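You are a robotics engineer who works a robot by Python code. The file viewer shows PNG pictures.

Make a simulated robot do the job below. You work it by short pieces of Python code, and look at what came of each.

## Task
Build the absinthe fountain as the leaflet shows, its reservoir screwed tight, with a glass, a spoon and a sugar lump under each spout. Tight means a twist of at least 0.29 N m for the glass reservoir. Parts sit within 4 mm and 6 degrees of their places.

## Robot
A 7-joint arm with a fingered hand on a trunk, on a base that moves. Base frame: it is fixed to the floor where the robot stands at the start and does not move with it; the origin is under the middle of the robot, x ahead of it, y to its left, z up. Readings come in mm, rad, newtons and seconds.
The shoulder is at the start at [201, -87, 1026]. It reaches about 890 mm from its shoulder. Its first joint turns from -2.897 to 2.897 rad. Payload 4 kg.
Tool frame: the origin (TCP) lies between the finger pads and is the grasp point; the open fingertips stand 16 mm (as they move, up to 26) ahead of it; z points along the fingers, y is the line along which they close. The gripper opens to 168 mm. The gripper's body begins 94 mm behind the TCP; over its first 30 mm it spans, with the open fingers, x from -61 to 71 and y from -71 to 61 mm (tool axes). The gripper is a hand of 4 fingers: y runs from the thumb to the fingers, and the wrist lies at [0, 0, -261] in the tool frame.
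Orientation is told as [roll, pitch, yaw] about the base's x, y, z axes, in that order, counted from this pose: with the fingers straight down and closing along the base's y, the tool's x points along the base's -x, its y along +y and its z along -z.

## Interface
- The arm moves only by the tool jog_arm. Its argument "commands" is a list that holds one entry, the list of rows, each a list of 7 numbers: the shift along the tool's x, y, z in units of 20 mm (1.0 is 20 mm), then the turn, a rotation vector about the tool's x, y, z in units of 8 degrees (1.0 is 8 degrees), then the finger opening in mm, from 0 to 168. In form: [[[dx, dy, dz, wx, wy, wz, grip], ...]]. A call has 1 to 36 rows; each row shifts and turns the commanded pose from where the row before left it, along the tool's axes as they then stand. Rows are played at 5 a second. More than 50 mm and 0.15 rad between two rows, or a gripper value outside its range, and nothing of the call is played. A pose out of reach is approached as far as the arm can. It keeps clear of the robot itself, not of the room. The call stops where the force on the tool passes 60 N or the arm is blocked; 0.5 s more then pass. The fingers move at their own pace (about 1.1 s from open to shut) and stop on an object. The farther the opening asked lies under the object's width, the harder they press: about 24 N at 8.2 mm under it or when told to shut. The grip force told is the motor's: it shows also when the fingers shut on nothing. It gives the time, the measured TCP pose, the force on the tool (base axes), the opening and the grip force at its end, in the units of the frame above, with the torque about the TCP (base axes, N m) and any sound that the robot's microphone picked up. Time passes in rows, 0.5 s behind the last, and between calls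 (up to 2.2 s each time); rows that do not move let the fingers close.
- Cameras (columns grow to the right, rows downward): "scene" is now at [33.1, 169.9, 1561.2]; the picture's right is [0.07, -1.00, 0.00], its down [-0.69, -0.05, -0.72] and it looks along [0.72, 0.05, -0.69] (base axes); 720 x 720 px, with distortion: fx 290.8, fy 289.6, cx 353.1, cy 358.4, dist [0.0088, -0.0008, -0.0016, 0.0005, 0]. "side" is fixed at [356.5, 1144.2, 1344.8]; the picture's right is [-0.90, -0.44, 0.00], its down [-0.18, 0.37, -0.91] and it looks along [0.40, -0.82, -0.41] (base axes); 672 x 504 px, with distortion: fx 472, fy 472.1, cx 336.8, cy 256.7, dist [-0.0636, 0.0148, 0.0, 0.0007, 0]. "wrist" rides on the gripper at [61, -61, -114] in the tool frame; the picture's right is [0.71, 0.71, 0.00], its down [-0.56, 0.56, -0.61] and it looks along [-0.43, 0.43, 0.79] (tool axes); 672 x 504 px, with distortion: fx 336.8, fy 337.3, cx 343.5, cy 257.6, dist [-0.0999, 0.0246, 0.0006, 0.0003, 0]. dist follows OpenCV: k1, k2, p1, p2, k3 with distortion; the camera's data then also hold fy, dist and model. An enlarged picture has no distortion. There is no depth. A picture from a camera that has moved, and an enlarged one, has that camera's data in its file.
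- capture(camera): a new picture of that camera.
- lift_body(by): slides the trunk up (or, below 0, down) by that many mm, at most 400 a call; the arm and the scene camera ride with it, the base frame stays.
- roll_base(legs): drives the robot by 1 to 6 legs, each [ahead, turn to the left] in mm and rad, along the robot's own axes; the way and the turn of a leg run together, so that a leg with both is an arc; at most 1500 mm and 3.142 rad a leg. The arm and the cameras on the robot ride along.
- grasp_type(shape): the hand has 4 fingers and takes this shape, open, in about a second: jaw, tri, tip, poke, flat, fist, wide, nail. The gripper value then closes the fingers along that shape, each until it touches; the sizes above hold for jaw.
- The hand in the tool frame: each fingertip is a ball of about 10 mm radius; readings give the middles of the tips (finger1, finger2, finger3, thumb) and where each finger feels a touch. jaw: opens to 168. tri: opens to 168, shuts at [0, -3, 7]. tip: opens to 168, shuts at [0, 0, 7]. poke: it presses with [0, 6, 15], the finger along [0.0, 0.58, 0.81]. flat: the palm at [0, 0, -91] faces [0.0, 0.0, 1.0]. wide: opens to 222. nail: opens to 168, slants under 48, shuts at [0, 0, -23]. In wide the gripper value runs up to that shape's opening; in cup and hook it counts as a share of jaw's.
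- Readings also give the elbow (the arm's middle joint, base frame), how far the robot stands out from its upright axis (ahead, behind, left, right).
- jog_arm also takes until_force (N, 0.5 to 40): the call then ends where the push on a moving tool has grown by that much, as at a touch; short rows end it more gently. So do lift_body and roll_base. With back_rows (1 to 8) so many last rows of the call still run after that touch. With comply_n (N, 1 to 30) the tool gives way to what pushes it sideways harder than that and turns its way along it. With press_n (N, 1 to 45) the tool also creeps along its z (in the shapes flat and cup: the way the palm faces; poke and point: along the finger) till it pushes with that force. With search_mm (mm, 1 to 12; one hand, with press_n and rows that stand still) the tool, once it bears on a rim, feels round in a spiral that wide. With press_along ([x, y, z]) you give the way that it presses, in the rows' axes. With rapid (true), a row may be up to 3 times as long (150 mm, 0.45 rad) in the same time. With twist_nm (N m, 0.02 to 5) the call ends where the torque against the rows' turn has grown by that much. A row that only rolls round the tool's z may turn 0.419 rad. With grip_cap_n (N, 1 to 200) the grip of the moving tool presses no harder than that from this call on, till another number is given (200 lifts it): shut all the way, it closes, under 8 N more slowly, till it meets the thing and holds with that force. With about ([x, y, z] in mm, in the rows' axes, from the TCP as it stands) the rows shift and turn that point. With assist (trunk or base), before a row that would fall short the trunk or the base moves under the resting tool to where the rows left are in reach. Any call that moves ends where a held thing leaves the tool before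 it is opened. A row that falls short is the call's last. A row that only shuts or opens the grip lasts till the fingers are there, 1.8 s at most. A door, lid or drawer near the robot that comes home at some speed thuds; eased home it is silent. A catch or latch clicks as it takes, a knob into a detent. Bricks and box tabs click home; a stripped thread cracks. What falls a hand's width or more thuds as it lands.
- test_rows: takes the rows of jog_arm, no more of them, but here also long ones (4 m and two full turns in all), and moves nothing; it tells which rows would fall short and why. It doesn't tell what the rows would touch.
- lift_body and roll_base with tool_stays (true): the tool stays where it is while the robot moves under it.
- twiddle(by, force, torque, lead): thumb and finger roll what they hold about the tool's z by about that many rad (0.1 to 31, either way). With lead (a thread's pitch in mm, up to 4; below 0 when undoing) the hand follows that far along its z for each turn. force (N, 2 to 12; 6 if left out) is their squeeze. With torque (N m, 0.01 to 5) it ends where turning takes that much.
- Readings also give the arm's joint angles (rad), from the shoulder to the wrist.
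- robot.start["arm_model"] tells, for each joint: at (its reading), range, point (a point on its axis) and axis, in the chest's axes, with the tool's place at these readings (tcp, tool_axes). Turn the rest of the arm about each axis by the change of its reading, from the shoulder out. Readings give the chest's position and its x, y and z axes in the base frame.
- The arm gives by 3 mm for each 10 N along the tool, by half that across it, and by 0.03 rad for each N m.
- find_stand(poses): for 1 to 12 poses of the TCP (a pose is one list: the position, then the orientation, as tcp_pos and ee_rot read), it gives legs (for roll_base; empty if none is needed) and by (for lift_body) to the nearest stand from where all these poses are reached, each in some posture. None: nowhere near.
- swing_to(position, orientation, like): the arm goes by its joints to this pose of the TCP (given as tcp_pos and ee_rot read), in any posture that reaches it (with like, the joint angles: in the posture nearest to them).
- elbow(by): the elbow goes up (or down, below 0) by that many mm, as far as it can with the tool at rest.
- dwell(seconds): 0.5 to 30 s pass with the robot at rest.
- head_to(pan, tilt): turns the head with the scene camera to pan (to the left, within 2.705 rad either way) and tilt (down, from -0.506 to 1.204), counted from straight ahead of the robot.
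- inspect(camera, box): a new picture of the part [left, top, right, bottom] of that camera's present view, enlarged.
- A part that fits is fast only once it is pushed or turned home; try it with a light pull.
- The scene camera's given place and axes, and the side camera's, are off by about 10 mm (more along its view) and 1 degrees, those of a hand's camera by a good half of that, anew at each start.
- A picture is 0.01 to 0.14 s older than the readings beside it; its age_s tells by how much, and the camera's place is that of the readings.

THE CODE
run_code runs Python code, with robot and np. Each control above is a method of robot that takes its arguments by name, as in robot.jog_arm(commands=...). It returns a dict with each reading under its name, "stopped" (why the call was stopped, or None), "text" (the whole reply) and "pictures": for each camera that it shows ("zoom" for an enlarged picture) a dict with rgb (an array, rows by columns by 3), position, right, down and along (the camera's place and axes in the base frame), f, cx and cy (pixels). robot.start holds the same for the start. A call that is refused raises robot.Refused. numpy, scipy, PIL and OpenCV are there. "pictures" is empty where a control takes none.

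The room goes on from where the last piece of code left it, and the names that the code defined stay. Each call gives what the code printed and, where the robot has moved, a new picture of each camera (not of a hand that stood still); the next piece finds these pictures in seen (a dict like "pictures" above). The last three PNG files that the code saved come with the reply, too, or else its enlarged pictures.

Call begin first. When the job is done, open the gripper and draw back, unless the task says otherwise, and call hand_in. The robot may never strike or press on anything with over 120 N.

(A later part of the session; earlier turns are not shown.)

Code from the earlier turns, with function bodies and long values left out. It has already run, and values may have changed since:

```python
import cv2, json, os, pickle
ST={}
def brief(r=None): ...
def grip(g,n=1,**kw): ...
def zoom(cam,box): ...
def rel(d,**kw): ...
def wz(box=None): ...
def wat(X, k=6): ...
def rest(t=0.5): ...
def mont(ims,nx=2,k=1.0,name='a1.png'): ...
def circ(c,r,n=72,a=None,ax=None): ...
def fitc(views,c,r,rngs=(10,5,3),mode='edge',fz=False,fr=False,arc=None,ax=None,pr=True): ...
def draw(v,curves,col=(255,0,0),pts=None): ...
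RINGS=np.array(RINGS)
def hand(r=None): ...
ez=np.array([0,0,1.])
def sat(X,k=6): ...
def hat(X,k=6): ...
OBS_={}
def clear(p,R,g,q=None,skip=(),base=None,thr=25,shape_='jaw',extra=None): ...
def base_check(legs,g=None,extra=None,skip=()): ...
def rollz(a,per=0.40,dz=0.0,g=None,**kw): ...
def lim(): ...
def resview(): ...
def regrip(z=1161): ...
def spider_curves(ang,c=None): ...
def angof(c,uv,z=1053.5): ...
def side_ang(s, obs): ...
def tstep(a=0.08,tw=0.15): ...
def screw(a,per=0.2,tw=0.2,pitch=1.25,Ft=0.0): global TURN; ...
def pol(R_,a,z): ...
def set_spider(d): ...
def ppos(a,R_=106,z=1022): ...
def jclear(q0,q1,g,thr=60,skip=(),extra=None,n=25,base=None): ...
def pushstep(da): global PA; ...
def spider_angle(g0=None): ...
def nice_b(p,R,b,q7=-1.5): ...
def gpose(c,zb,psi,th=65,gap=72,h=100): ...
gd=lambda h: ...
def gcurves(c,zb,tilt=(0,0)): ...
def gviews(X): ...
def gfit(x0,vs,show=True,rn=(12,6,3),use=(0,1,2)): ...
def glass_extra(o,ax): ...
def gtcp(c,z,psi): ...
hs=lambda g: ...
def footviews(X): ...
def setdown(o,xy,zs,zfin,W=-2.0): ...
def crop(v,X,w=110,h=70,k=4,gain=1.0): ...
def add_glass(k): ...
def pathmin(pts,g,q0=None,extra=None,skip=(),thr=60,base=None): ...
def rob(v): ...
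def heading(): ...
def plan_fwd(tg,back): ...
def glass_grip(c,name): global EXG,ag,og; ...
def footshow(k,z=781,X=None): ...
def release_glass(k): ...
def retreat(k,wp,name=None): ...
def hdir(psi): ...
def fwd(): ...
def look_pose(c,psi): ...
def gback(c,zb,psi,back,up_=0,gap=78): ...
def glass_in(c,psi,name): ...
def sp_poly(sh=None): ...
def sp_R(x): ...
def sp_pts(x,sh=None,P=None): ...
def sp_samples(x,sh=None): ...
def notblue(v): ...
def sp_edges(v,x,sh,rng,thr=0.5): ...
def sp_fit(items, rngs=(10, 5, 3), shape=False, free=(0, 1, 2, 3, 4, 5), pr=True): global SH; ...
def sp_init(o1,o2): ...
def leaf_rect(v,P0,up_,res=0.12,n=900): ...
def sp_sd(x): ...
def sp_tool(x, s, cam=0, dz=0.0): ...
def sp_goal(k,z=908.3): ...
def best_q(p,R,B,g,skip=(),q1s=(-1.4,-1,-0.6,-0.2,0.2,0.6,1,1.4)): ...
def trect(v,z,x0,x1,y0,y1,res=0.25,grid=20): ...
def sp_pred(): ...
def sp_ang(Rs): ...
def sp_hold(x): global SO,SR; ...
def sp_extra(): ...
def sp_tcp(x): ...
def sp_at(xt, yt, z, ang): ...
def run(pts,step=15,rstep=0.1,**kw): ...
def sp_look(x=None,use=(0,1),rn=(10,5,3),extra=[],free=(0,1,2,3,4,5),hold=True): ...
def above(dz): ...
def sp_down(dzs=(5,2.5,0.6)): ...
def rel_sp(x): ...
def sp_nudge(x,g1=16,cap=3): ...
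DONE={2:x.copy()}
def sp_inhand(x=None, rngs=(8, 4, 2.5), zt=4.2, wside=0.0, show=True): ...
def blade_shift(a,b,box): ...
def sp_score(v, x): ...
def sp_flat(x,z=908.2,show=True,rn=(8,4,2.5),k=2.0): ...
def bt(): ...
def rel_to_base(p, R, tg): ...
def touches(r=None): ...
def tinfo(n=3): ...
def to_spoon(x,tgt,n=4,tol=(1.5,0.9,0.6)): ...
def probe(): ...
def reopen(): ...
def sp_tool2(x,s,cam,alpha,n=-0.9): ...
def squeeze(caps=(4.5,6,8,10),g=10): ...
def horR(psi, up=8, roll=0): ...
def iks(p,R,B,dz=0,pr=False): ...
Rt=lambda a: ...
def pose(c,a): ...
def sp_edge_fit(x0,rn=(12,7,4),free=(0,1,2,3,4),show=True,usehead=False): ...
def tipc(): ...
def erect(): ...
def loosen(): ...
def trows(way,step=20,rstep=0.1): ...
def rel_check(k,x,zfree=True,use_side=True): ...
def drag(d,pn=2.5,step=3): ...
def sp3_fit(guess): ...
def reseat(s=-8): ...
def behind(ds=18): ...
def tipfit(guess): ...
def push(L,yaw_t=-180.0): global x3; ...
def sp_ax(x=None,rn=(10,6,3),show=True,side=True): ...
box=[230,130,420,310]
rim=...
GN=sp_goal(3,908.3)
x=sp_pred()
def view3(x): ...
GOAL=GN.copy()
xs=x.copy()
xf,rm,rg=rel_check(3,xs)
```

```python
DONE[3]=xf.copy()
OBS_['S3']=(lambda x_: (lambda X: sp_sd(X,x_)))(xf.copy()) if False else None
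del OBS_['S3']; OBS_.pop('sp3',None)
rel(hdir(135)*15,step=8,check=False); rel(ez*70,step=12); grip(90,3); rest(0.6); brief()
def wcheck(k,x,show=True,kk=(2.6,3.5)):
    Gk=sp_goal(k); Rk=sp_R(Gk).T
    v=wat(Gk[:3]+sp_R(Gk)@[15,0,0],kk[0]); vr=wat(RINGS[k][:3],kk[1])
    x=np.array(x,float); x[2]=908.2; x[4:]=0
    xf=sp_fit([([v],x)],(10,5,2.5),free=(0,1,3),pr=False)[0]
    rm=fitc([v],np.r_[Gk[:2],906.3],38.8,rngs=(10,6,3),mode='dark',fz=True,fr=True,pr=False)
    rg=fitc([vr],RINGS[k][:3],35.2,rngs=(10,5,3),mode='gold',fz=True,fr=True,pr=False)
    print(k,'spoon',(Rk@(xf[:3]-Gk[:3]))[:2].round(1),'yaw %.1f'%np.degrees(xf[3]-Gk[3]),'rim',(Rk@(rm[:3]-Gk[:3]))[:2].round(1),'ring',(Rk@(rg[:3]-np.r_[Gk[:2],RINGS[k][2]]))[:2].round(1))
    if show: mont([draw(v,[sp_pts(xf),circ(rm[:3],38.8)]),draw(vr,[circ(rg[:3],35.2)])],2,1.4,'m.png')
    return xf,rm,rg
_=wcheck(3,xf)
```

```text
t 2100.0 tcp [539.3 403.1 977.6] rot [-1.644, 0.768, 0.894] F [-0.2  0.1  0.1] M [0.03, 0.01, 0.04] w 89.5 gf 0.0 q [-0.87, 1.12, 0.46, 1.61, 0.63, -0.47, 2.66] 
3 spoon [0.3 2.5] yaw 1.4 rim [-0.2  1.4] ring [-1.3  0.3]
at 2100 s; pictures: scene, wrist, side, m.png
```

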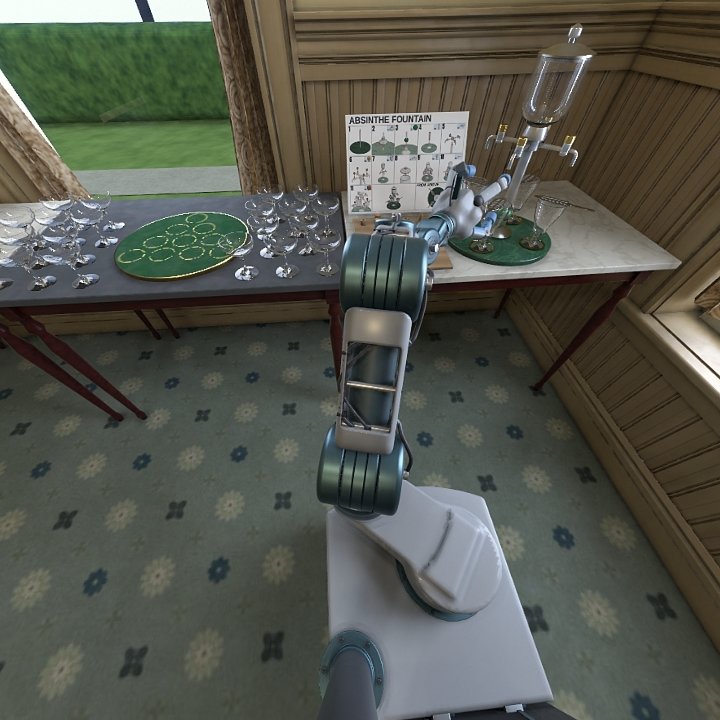

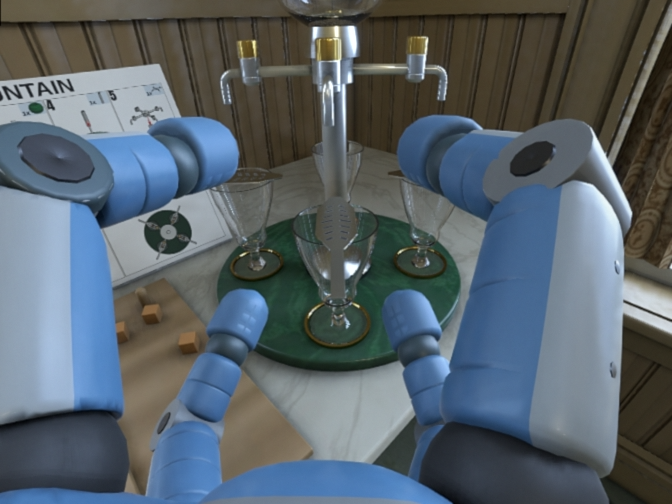

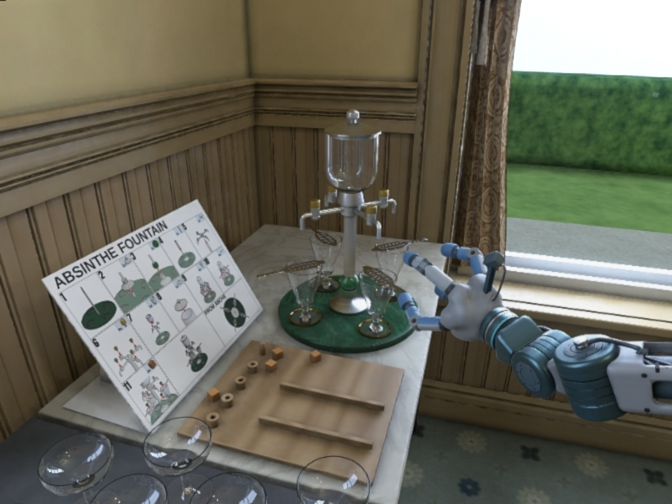

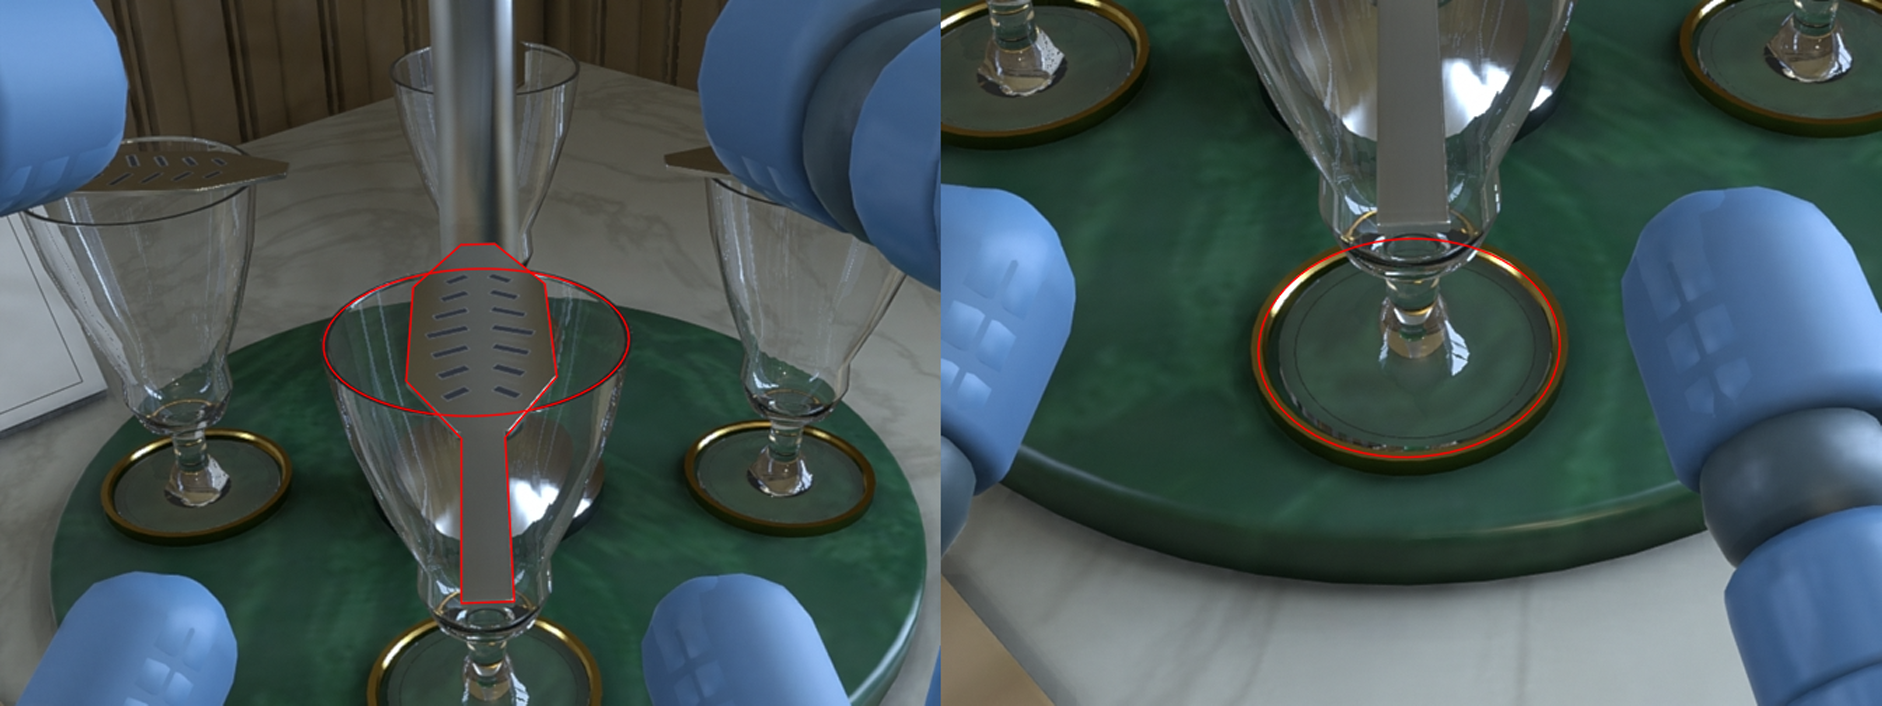

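```python
xw=_[0]; OBS_['S3']=sp_sd(xw.copy())
Rn=horR(-45,3); Gk=sp_goal(3); er_,et_=sp_R(Gk)[:,0],sp_R(Gk)[:,1]
grip(60,3); hand()
T=tipc(); print(np.round(T,1))
# upper right finger = finger1 (tool +x)
f1=np.array([39.4,0,7.]); print('f1 dir',sp_R(Gk).T@(Rn@f1))
Xh=xw[:3]+sp_R(xw)@[93,0,-1]
Xf=Xh+et_*(4.8+11+5)
pn=Xf-Rn@f1
w=[(ST['p'],ST['R']),(pn+er_*45,Rn),(pn,Rn)]
print(pathmin(w,60,thr=50))
run(w[1:],step=8); rest(0.6); brief(); hand()
cS=xw[:3]+sp_R(xw)@[40,0,0]
vs0=sat(cS,6); vw=wat(cS,2.2)
mont([draw(vw,[sp_pts(xw)]),draw(vs0,[sp_pts(xf)])],2,1.4,'m.png')
```

```text
w 59.7 gf 0.0 tips [[38.7, 0.4, 6.8], [-0.6, 40.3, 6.9], [-38.5, -0.9, 5.8], [0.5, -38.6, 6.6]] touch []
[543.8 399.9 977.9]
f1 dir [-5.53 27.86 28.19]
([(5.0, 'S3', 't0'), (46.4, 'G3', 't0'), (47.9, 'tray', 'k2')], np.float64(0.0), array([-0.75,  1.07,  0.76,  1.5 ,  0.61, -0.64,  2.73]))
t 2106.9 tcp [586.9 372.8 878.6] rot [-1.642, 0.78, 0.912] F [0.  0.2 1. ] M [0.02, -0.02, -0.04] w 60.2 gf 0.1 q [-0.75, 1.06, 0.76, 1.5, 0.62, -0.64, 2.74] 
w 60.2 gf 0.1 tips [[38.7, 0.4, 6.8], [0.1, 38.8, 6.7], [-38.5, -0.9, 5.8], [-0.2, -39.8, 6.9]] touch []
at 2107 s; pictures: scene, wrist, side, m.png
```

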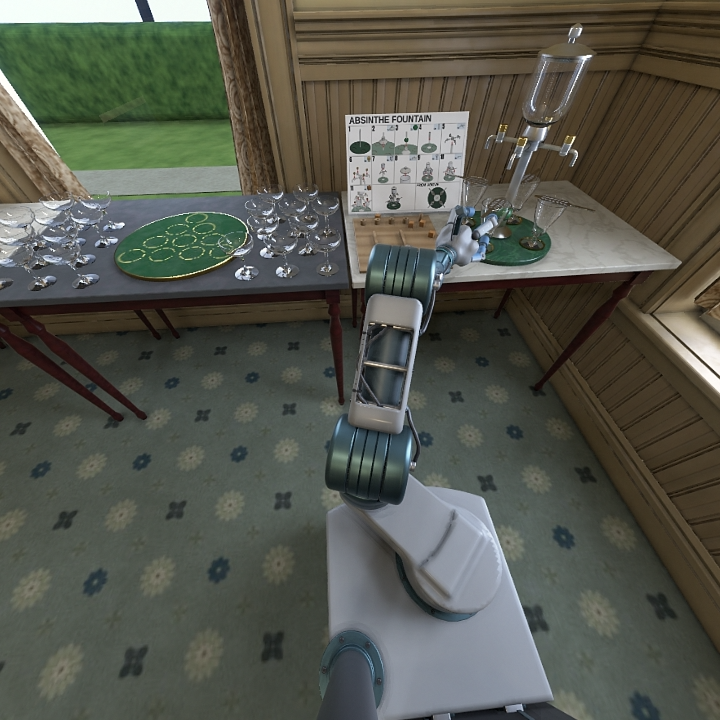

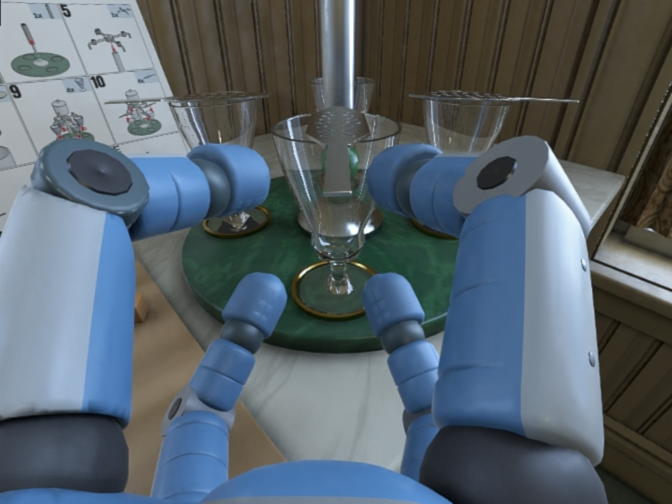

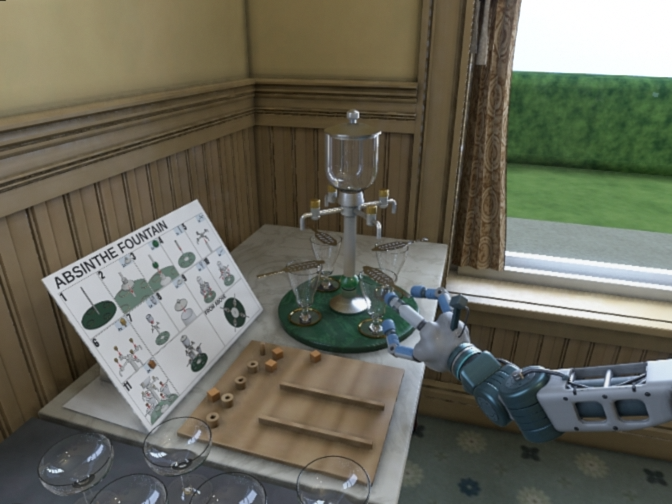

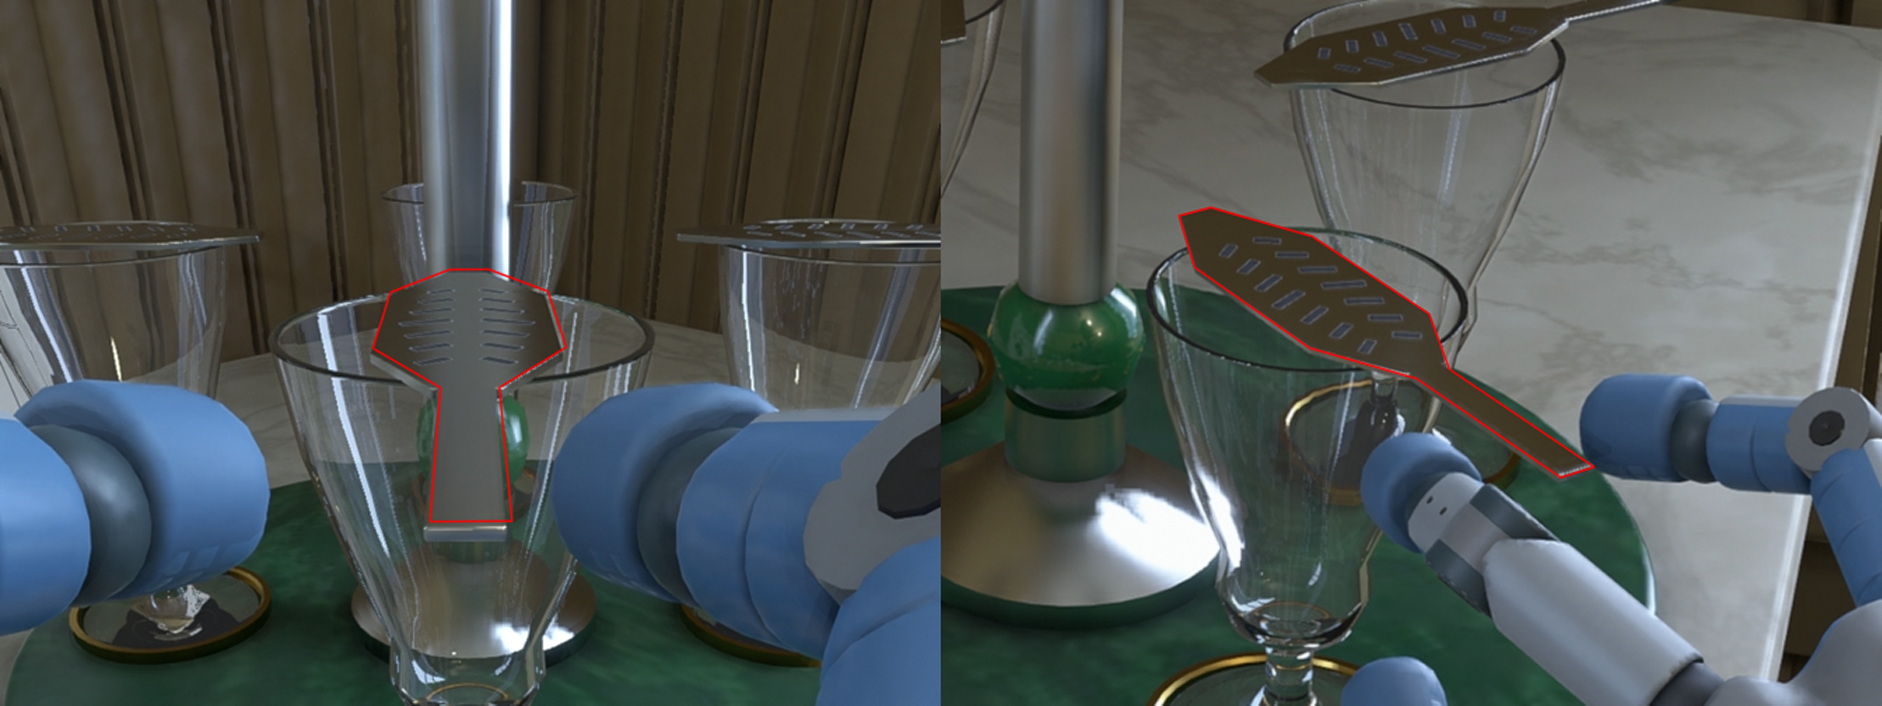

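```python
def side_sp(x):
    v=sat(cS,6); return sp_fit([([v],x)],(8,4,2.5),free=(0,1,3),pr=False)[0],v
xs0,_=side_sp(xf); xs=xs0.copy(); tot=0
for i in range(9):
    st=4.5 if i==0 else 1.2
    rel(-et_*st,step=1.2,check=False); tot+=st
    xs,v=side_sp(xs); mvd=(xs[:3]+sp_R(xs)@[93,0,0]-xs0[:3]-sp_R(xs0)@[93,0,0])@et_
    print(round(tot,1),'handle moved',round(mvd,2),'centre',(sp_R(Gk).T@(xs[:3]-xs0[:3])).round(2),'dyaw',round(np.degrees(xs[3]-xs0[3]),2))
    if mvd<-3.0: break
rel(et_*7,step=2,check=False); rel(er_*45,step=8,check=False); rel(ez*100,step=15); grip(90,3); rest(0.6)
_=wcheck(3,xw)
```

```text
4.5 handle moved -0.02 centre [0. 0. 0.] dyaw -0.01
5.7 handle moved -0.96 centre [ 0.17 -0.37  0.  ] dyaw -0.36
6.9 handle moved 0.02 centre [-0.07  0.02  0.  ] dyaw 0.0
8.1 handle moved 0.02 centre [-0.08  0.02  0.  ] dyaw -0.01
9.3 handle moved -0.79 centre [-0.17 -0.11  0.  ] dyaw -0.42
10.5 handle moved -2.4 centre [-0.15 -0.34  0.  ] dyaw -1.26
11.7 handle moved -2.72 centre [ 0.04 -0.42  0.  ] dyaw -1.42
12.9 handle moved -3.51 centre [ 0.07 -0.55  0.  ] dyaw -1.82
3 spoon [2.  1.4] yaw -1.0 rim [1.3 1.1] ring [-0.2  0.1]
at 2118 s; pictures: scene, wrist, side, m.png
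```

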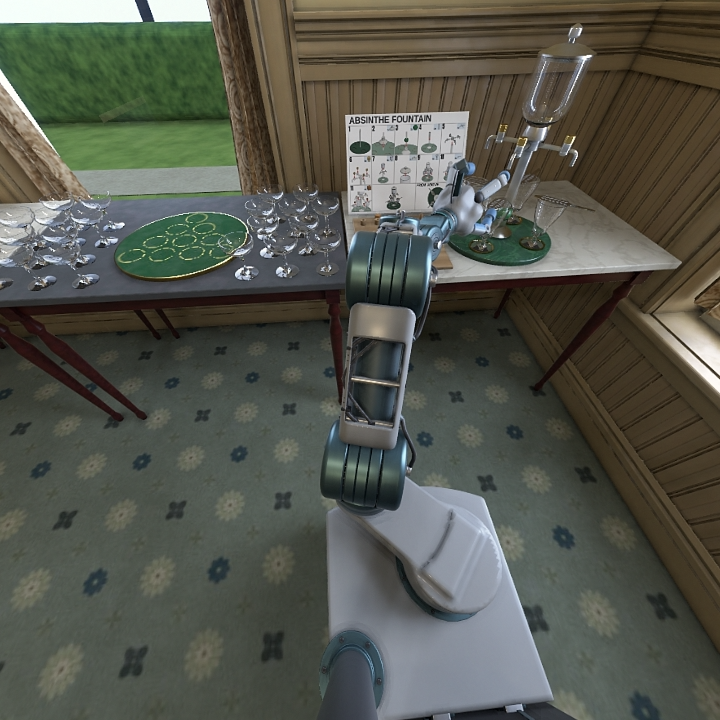

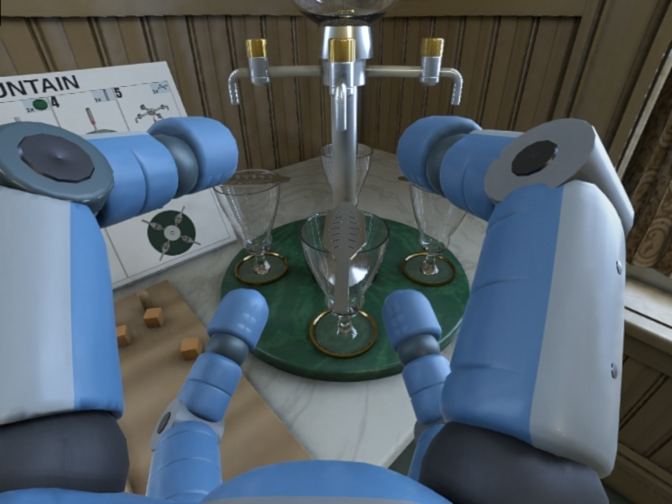

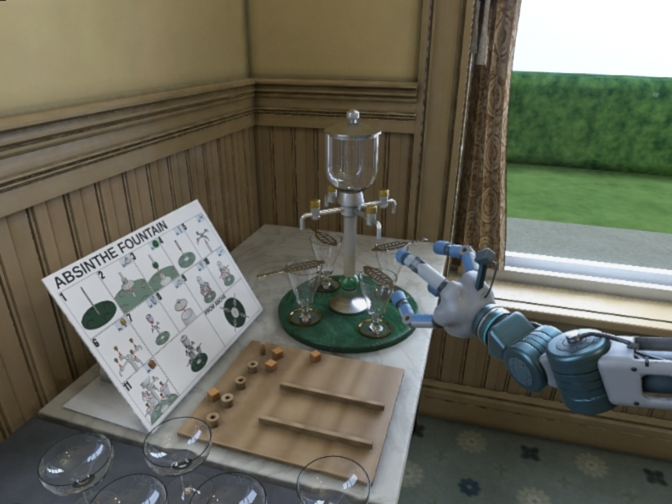

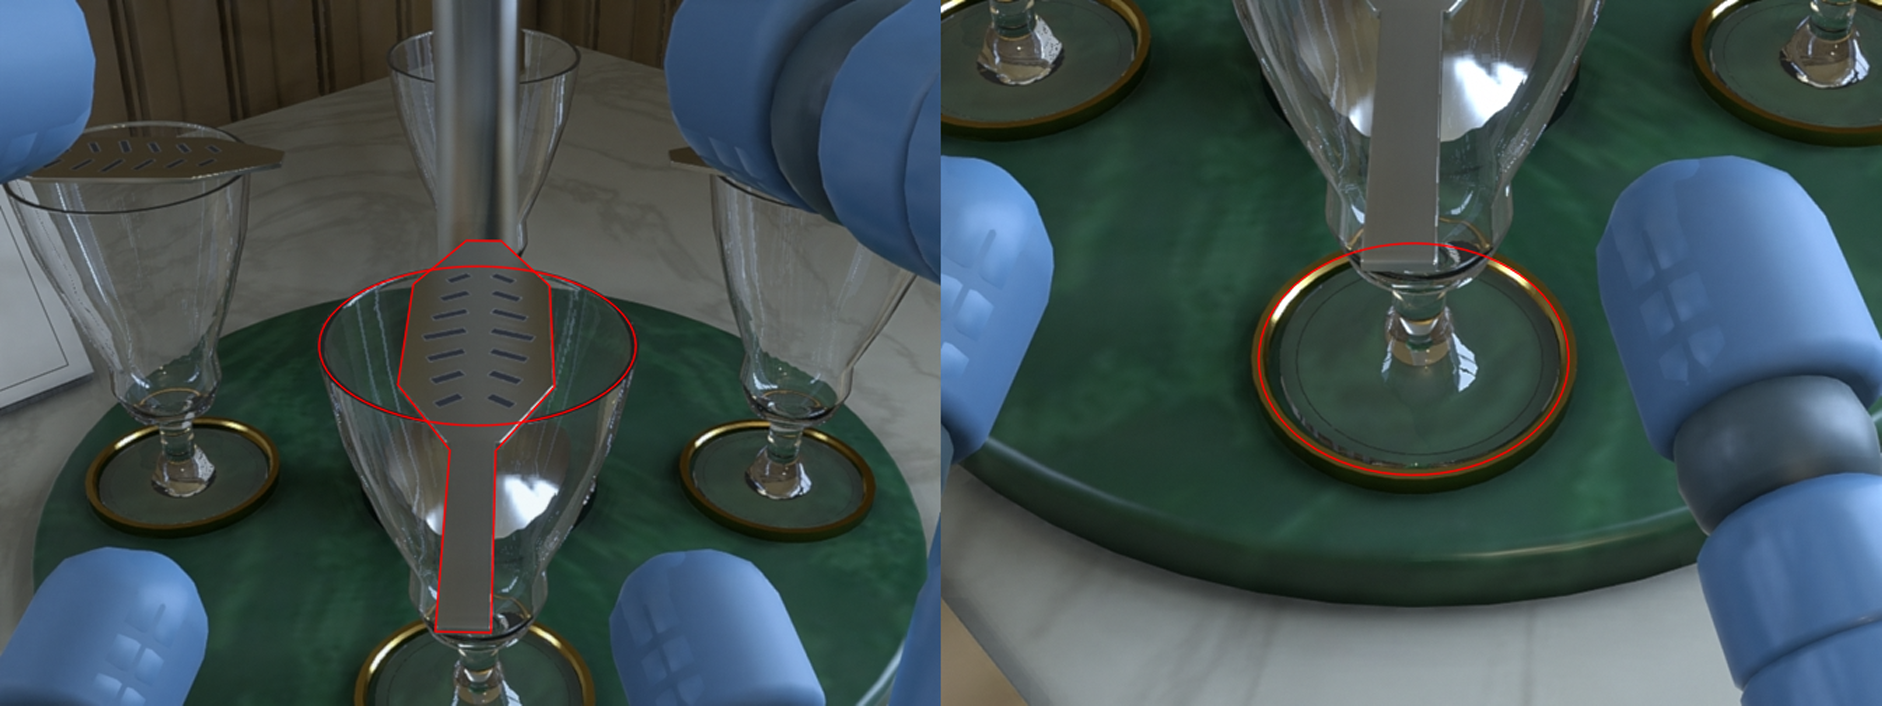

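```python
DONE[3]=_[0].copy(); OBS_['S3']=sp_sd(DONE[3].copy())
grip(10,3,grip_cap_n=5); rel(ez*30,step=10); rest(0.6)
Gk0=sp_goal(0)
def wcheck2(ks):
    ims=[]; out={}
    for k in ks:
        Gk=sp_goal(k); Rk=sp_R(Gk).T
        v=wat(Gk[:3]+sp_R(Gk)@[20,0,0],3.5); vr=wat(RINGS[k][:3],5)
        x=np.array(DONE[k],float); x[2]=908.2; x[4:]=0
        xf=sp_fit([([v],x)],(10,5,2.5),free=(0,1,3),pr=False)[0]
        rm=fitc([v],np.r_[Gk[:2],906.3],38.8,rngs=(10,6,3),mode='dark',fz=True,fr=True,pr=False)
        rg=fitc([vr],RINGS[k][:3],35.2,rngs=(10,5,3),mode='gold',fz=True,fr=True,pr=False)
        print(k,'spoon',(Rk@(xf[:3]-Gk[:3]))[:2].round(1),'yaw %.1f'%np.degrees(xf[3]-Gk[3]),'rim',(Rk@(rm[:3]-Gk[:3]))[:2].round(1),'ring',(Rk@(rg[:3]-np.r_[Gk[:2],RINGS[k][2]]))[:2].round(1))
        ims+=[draw(v,[sp_pts(xf),circ(rm[:3],38.8)])[:504],draw(vr,[circ(rg[:3],35.2)])[:504]]; out[k]=(xf,rm,rg)
    mont(ims,2,1.3,'m.png'); return out
o=wcheck2([0,2])
```

```text
0 spoon [-11.3   0. ] yaw -0.5 rim [-6.5 -5. ] ring [-0.1  1.5]
2 spoon [14.8 -1.8] yaw 6.3 rim [ 5.6 -3.7] ring [ 0.2 -1.4]
at 2122 s; pictures: scene, wrist, side, m.png
```

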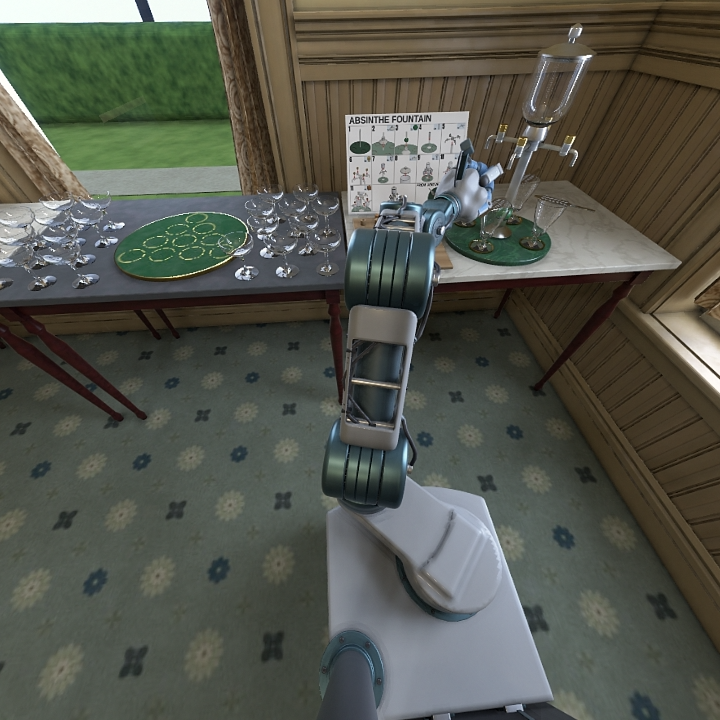

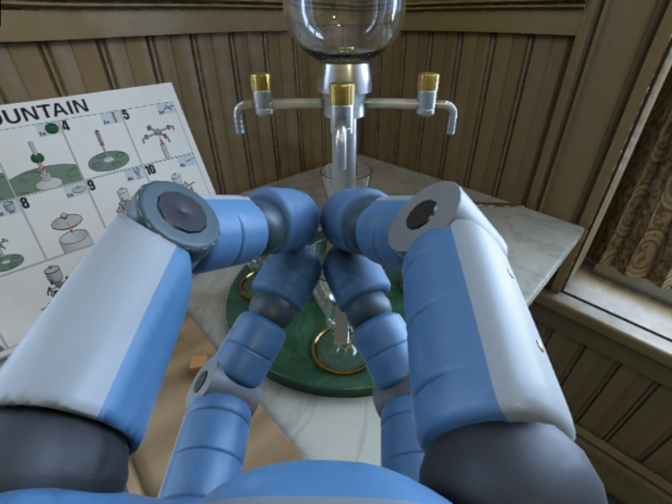

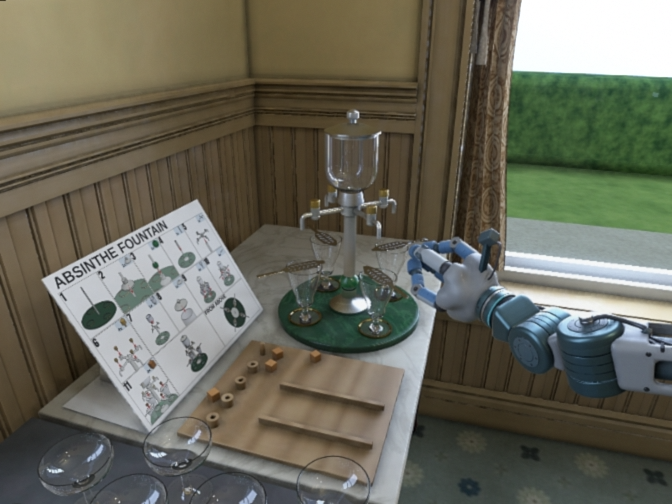

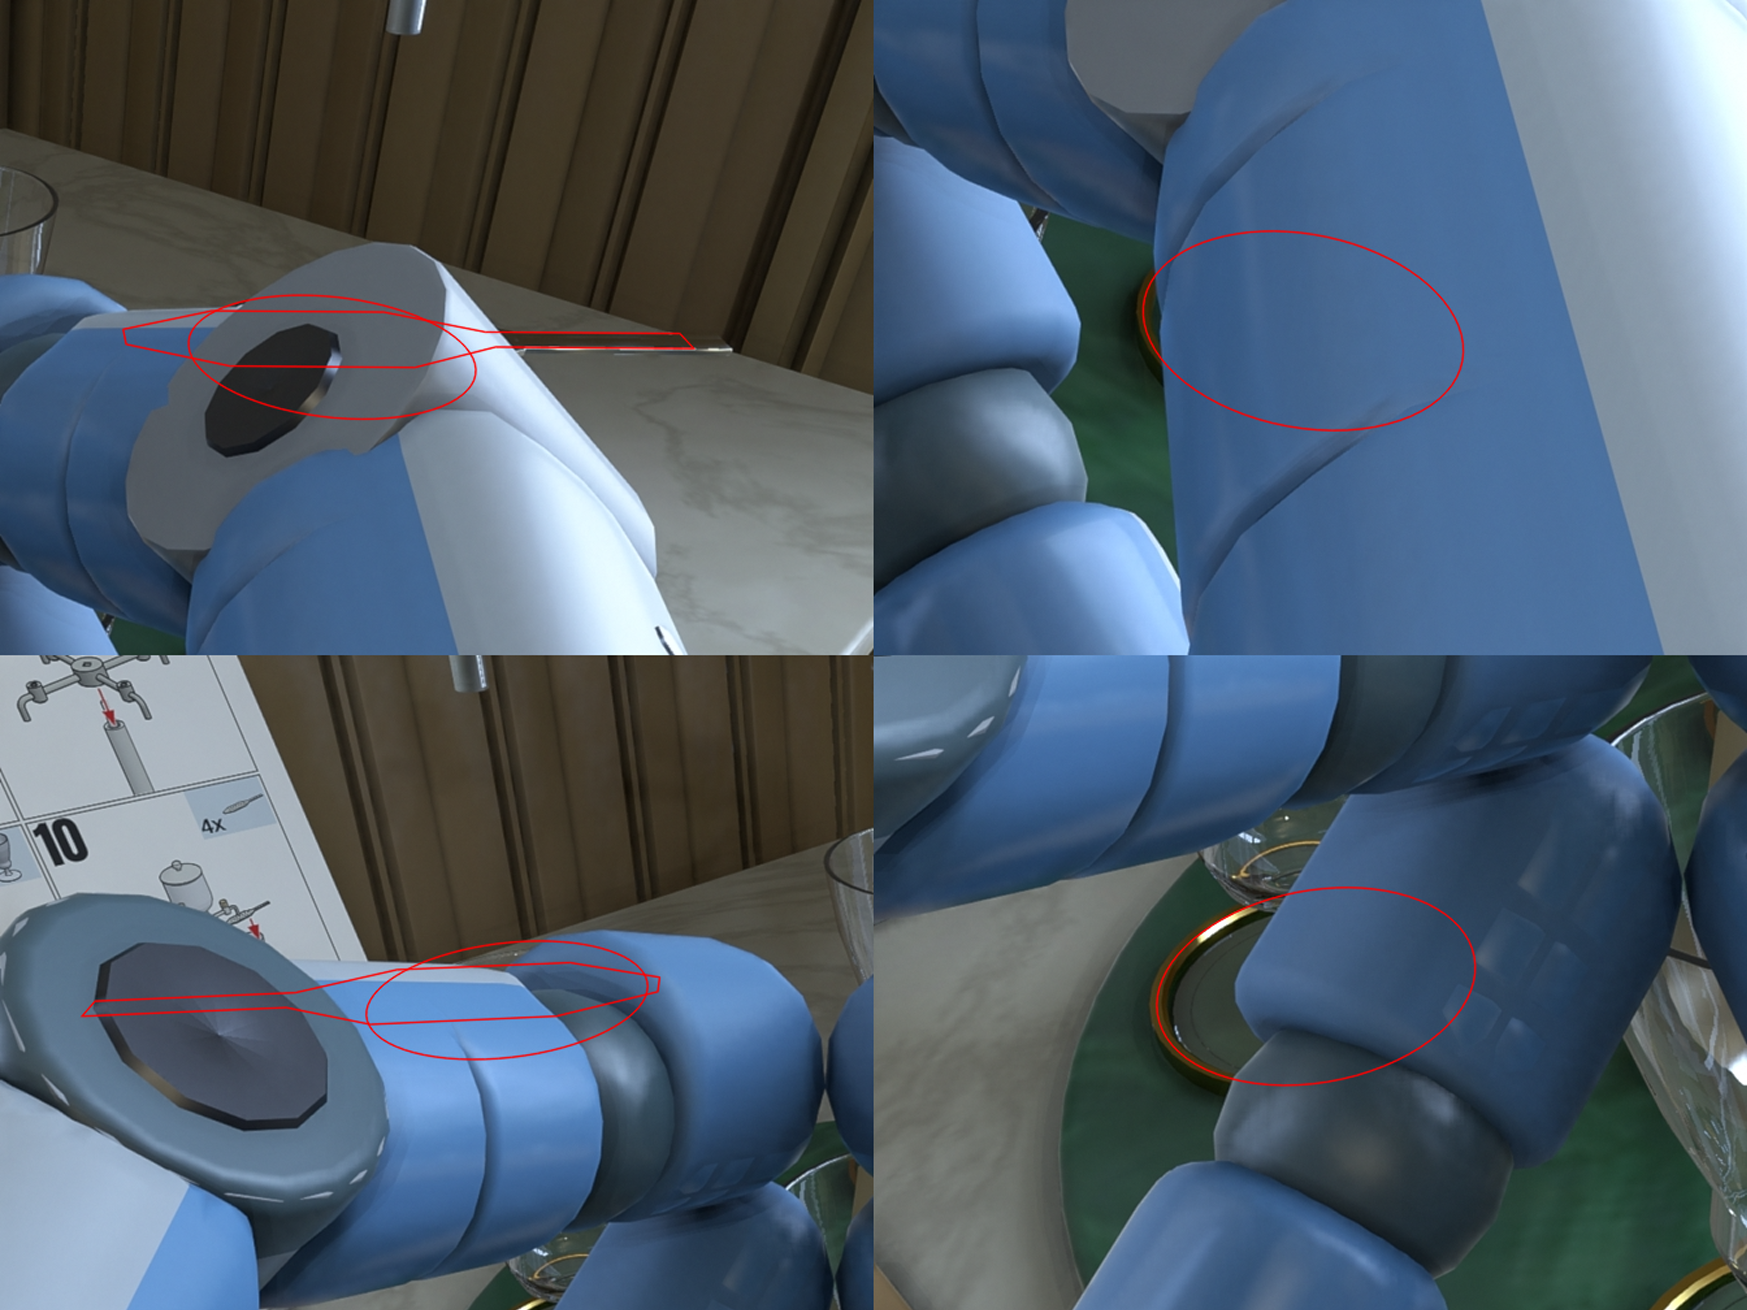

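```python
print(clear(ST['p'],ST['R'],168,ST['joint angles'],thr=80))
grip(168,6); rest(0.6)
o=wcheck2([0,2])
```

```text
[(58.6, 'S3', 't1')]
0 spoon [-1.5  0. ] yaw -0.6 rim [-0.2 -1.8] ring [0.2 1.1]
2 spoon [-0.2  1.4] yaw 0.8 rim [-0.7  2.9] ring [-0.  -1.1]
at 2125 s; pictures: scene, wrist, side, m.png
```

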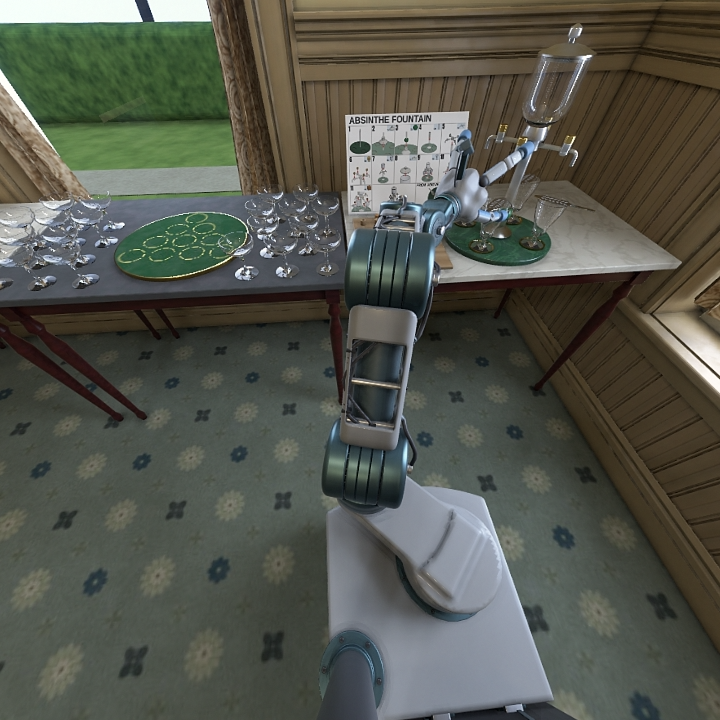

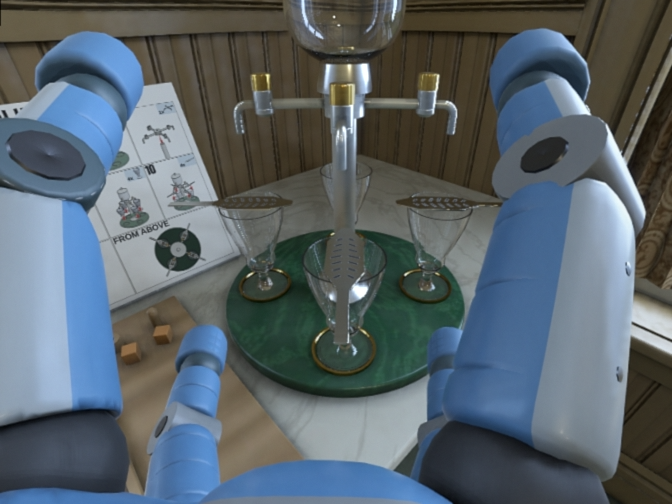

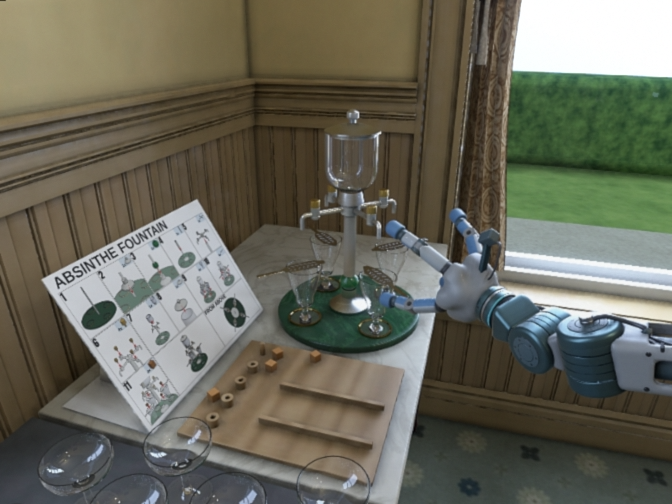

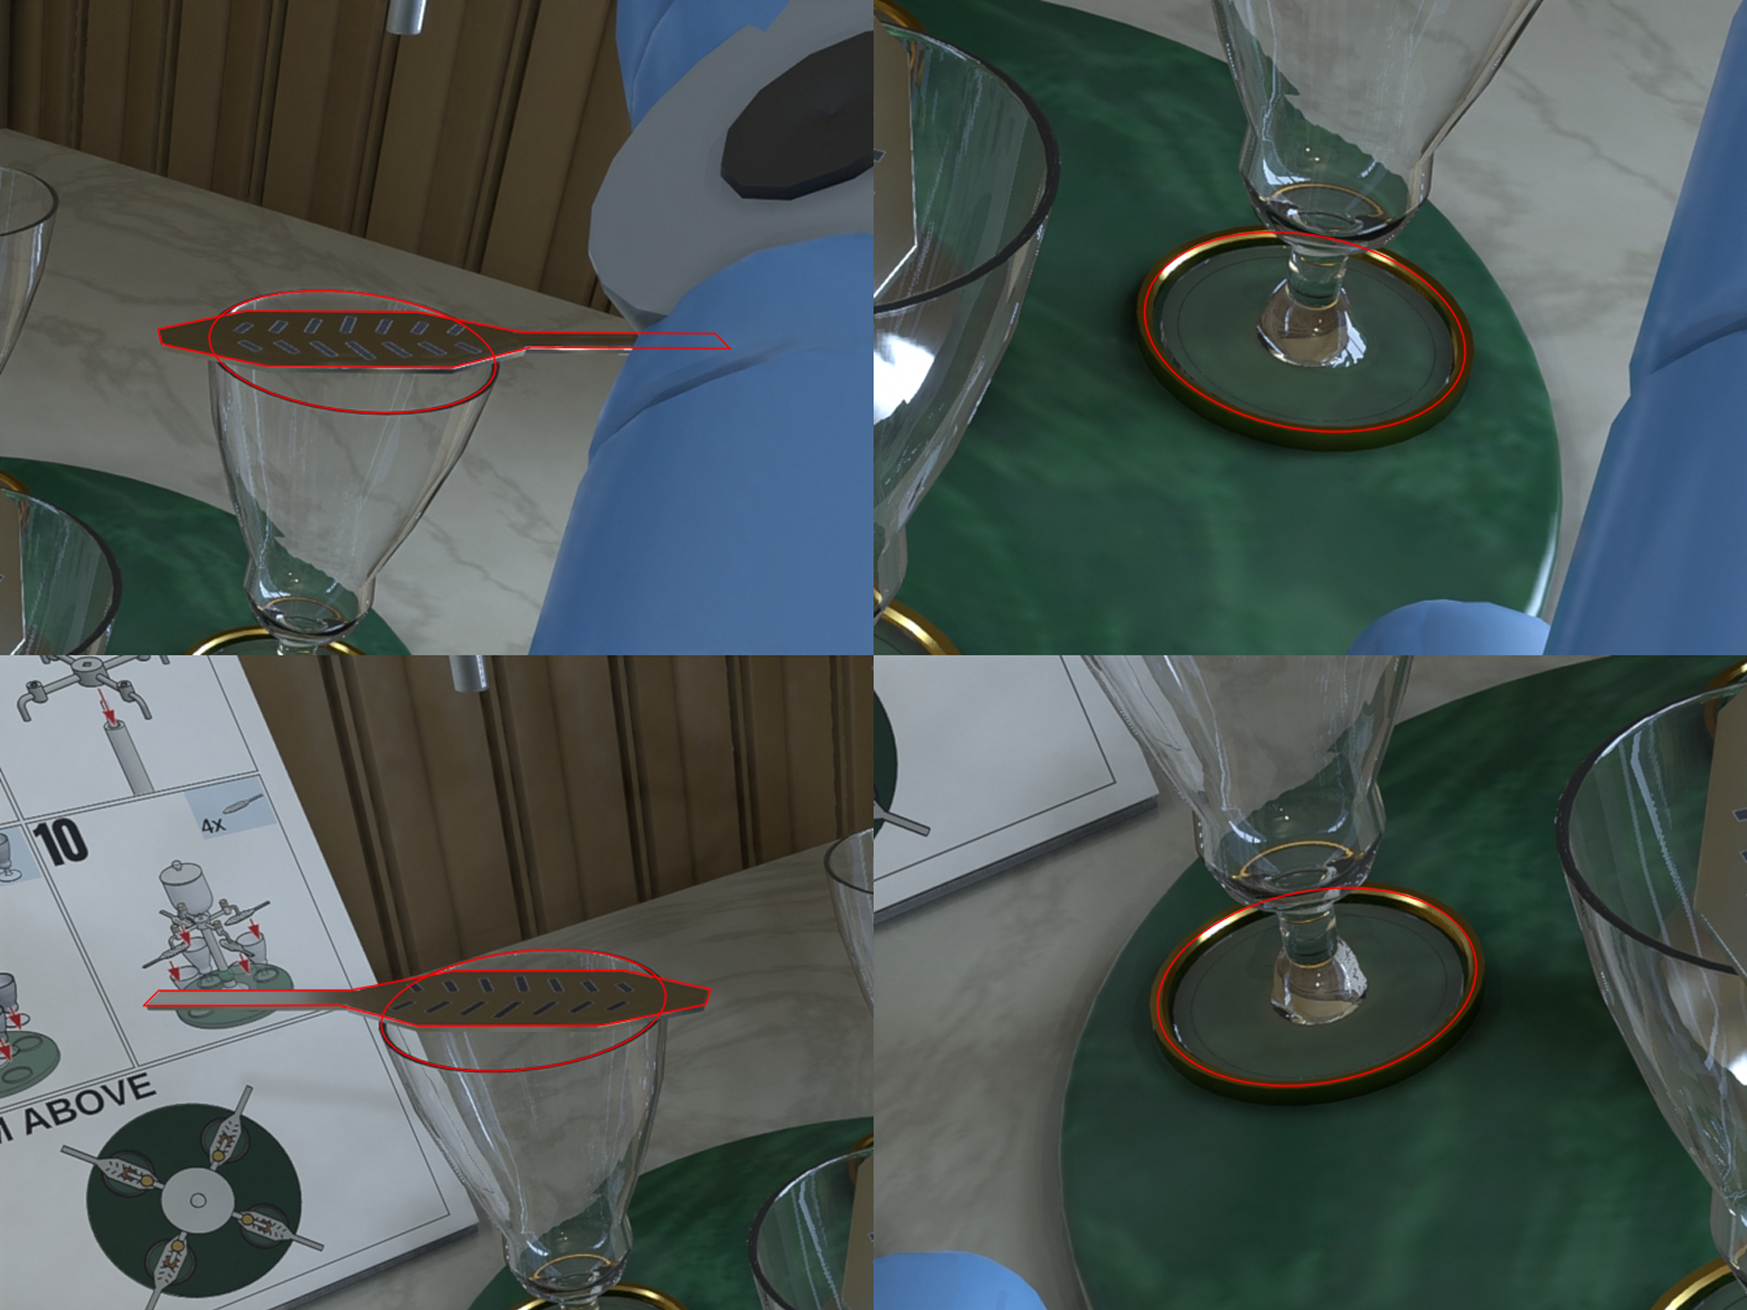

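```python
a=wz([138,222,218,282]); b=zoom('side',[125,345,205,425]); c=zoom('side',[165,315,245,385])
mont([np.asarray(a['rgb'])[:504,:672],cv2.resize(np.asarray(b['rgb']),(672,504)),cv2.resize(np.asarray(c['rgb']),(672,504))],2,1.4,'m.png')
```

```text
at 2125 s; pictures: m.png
```

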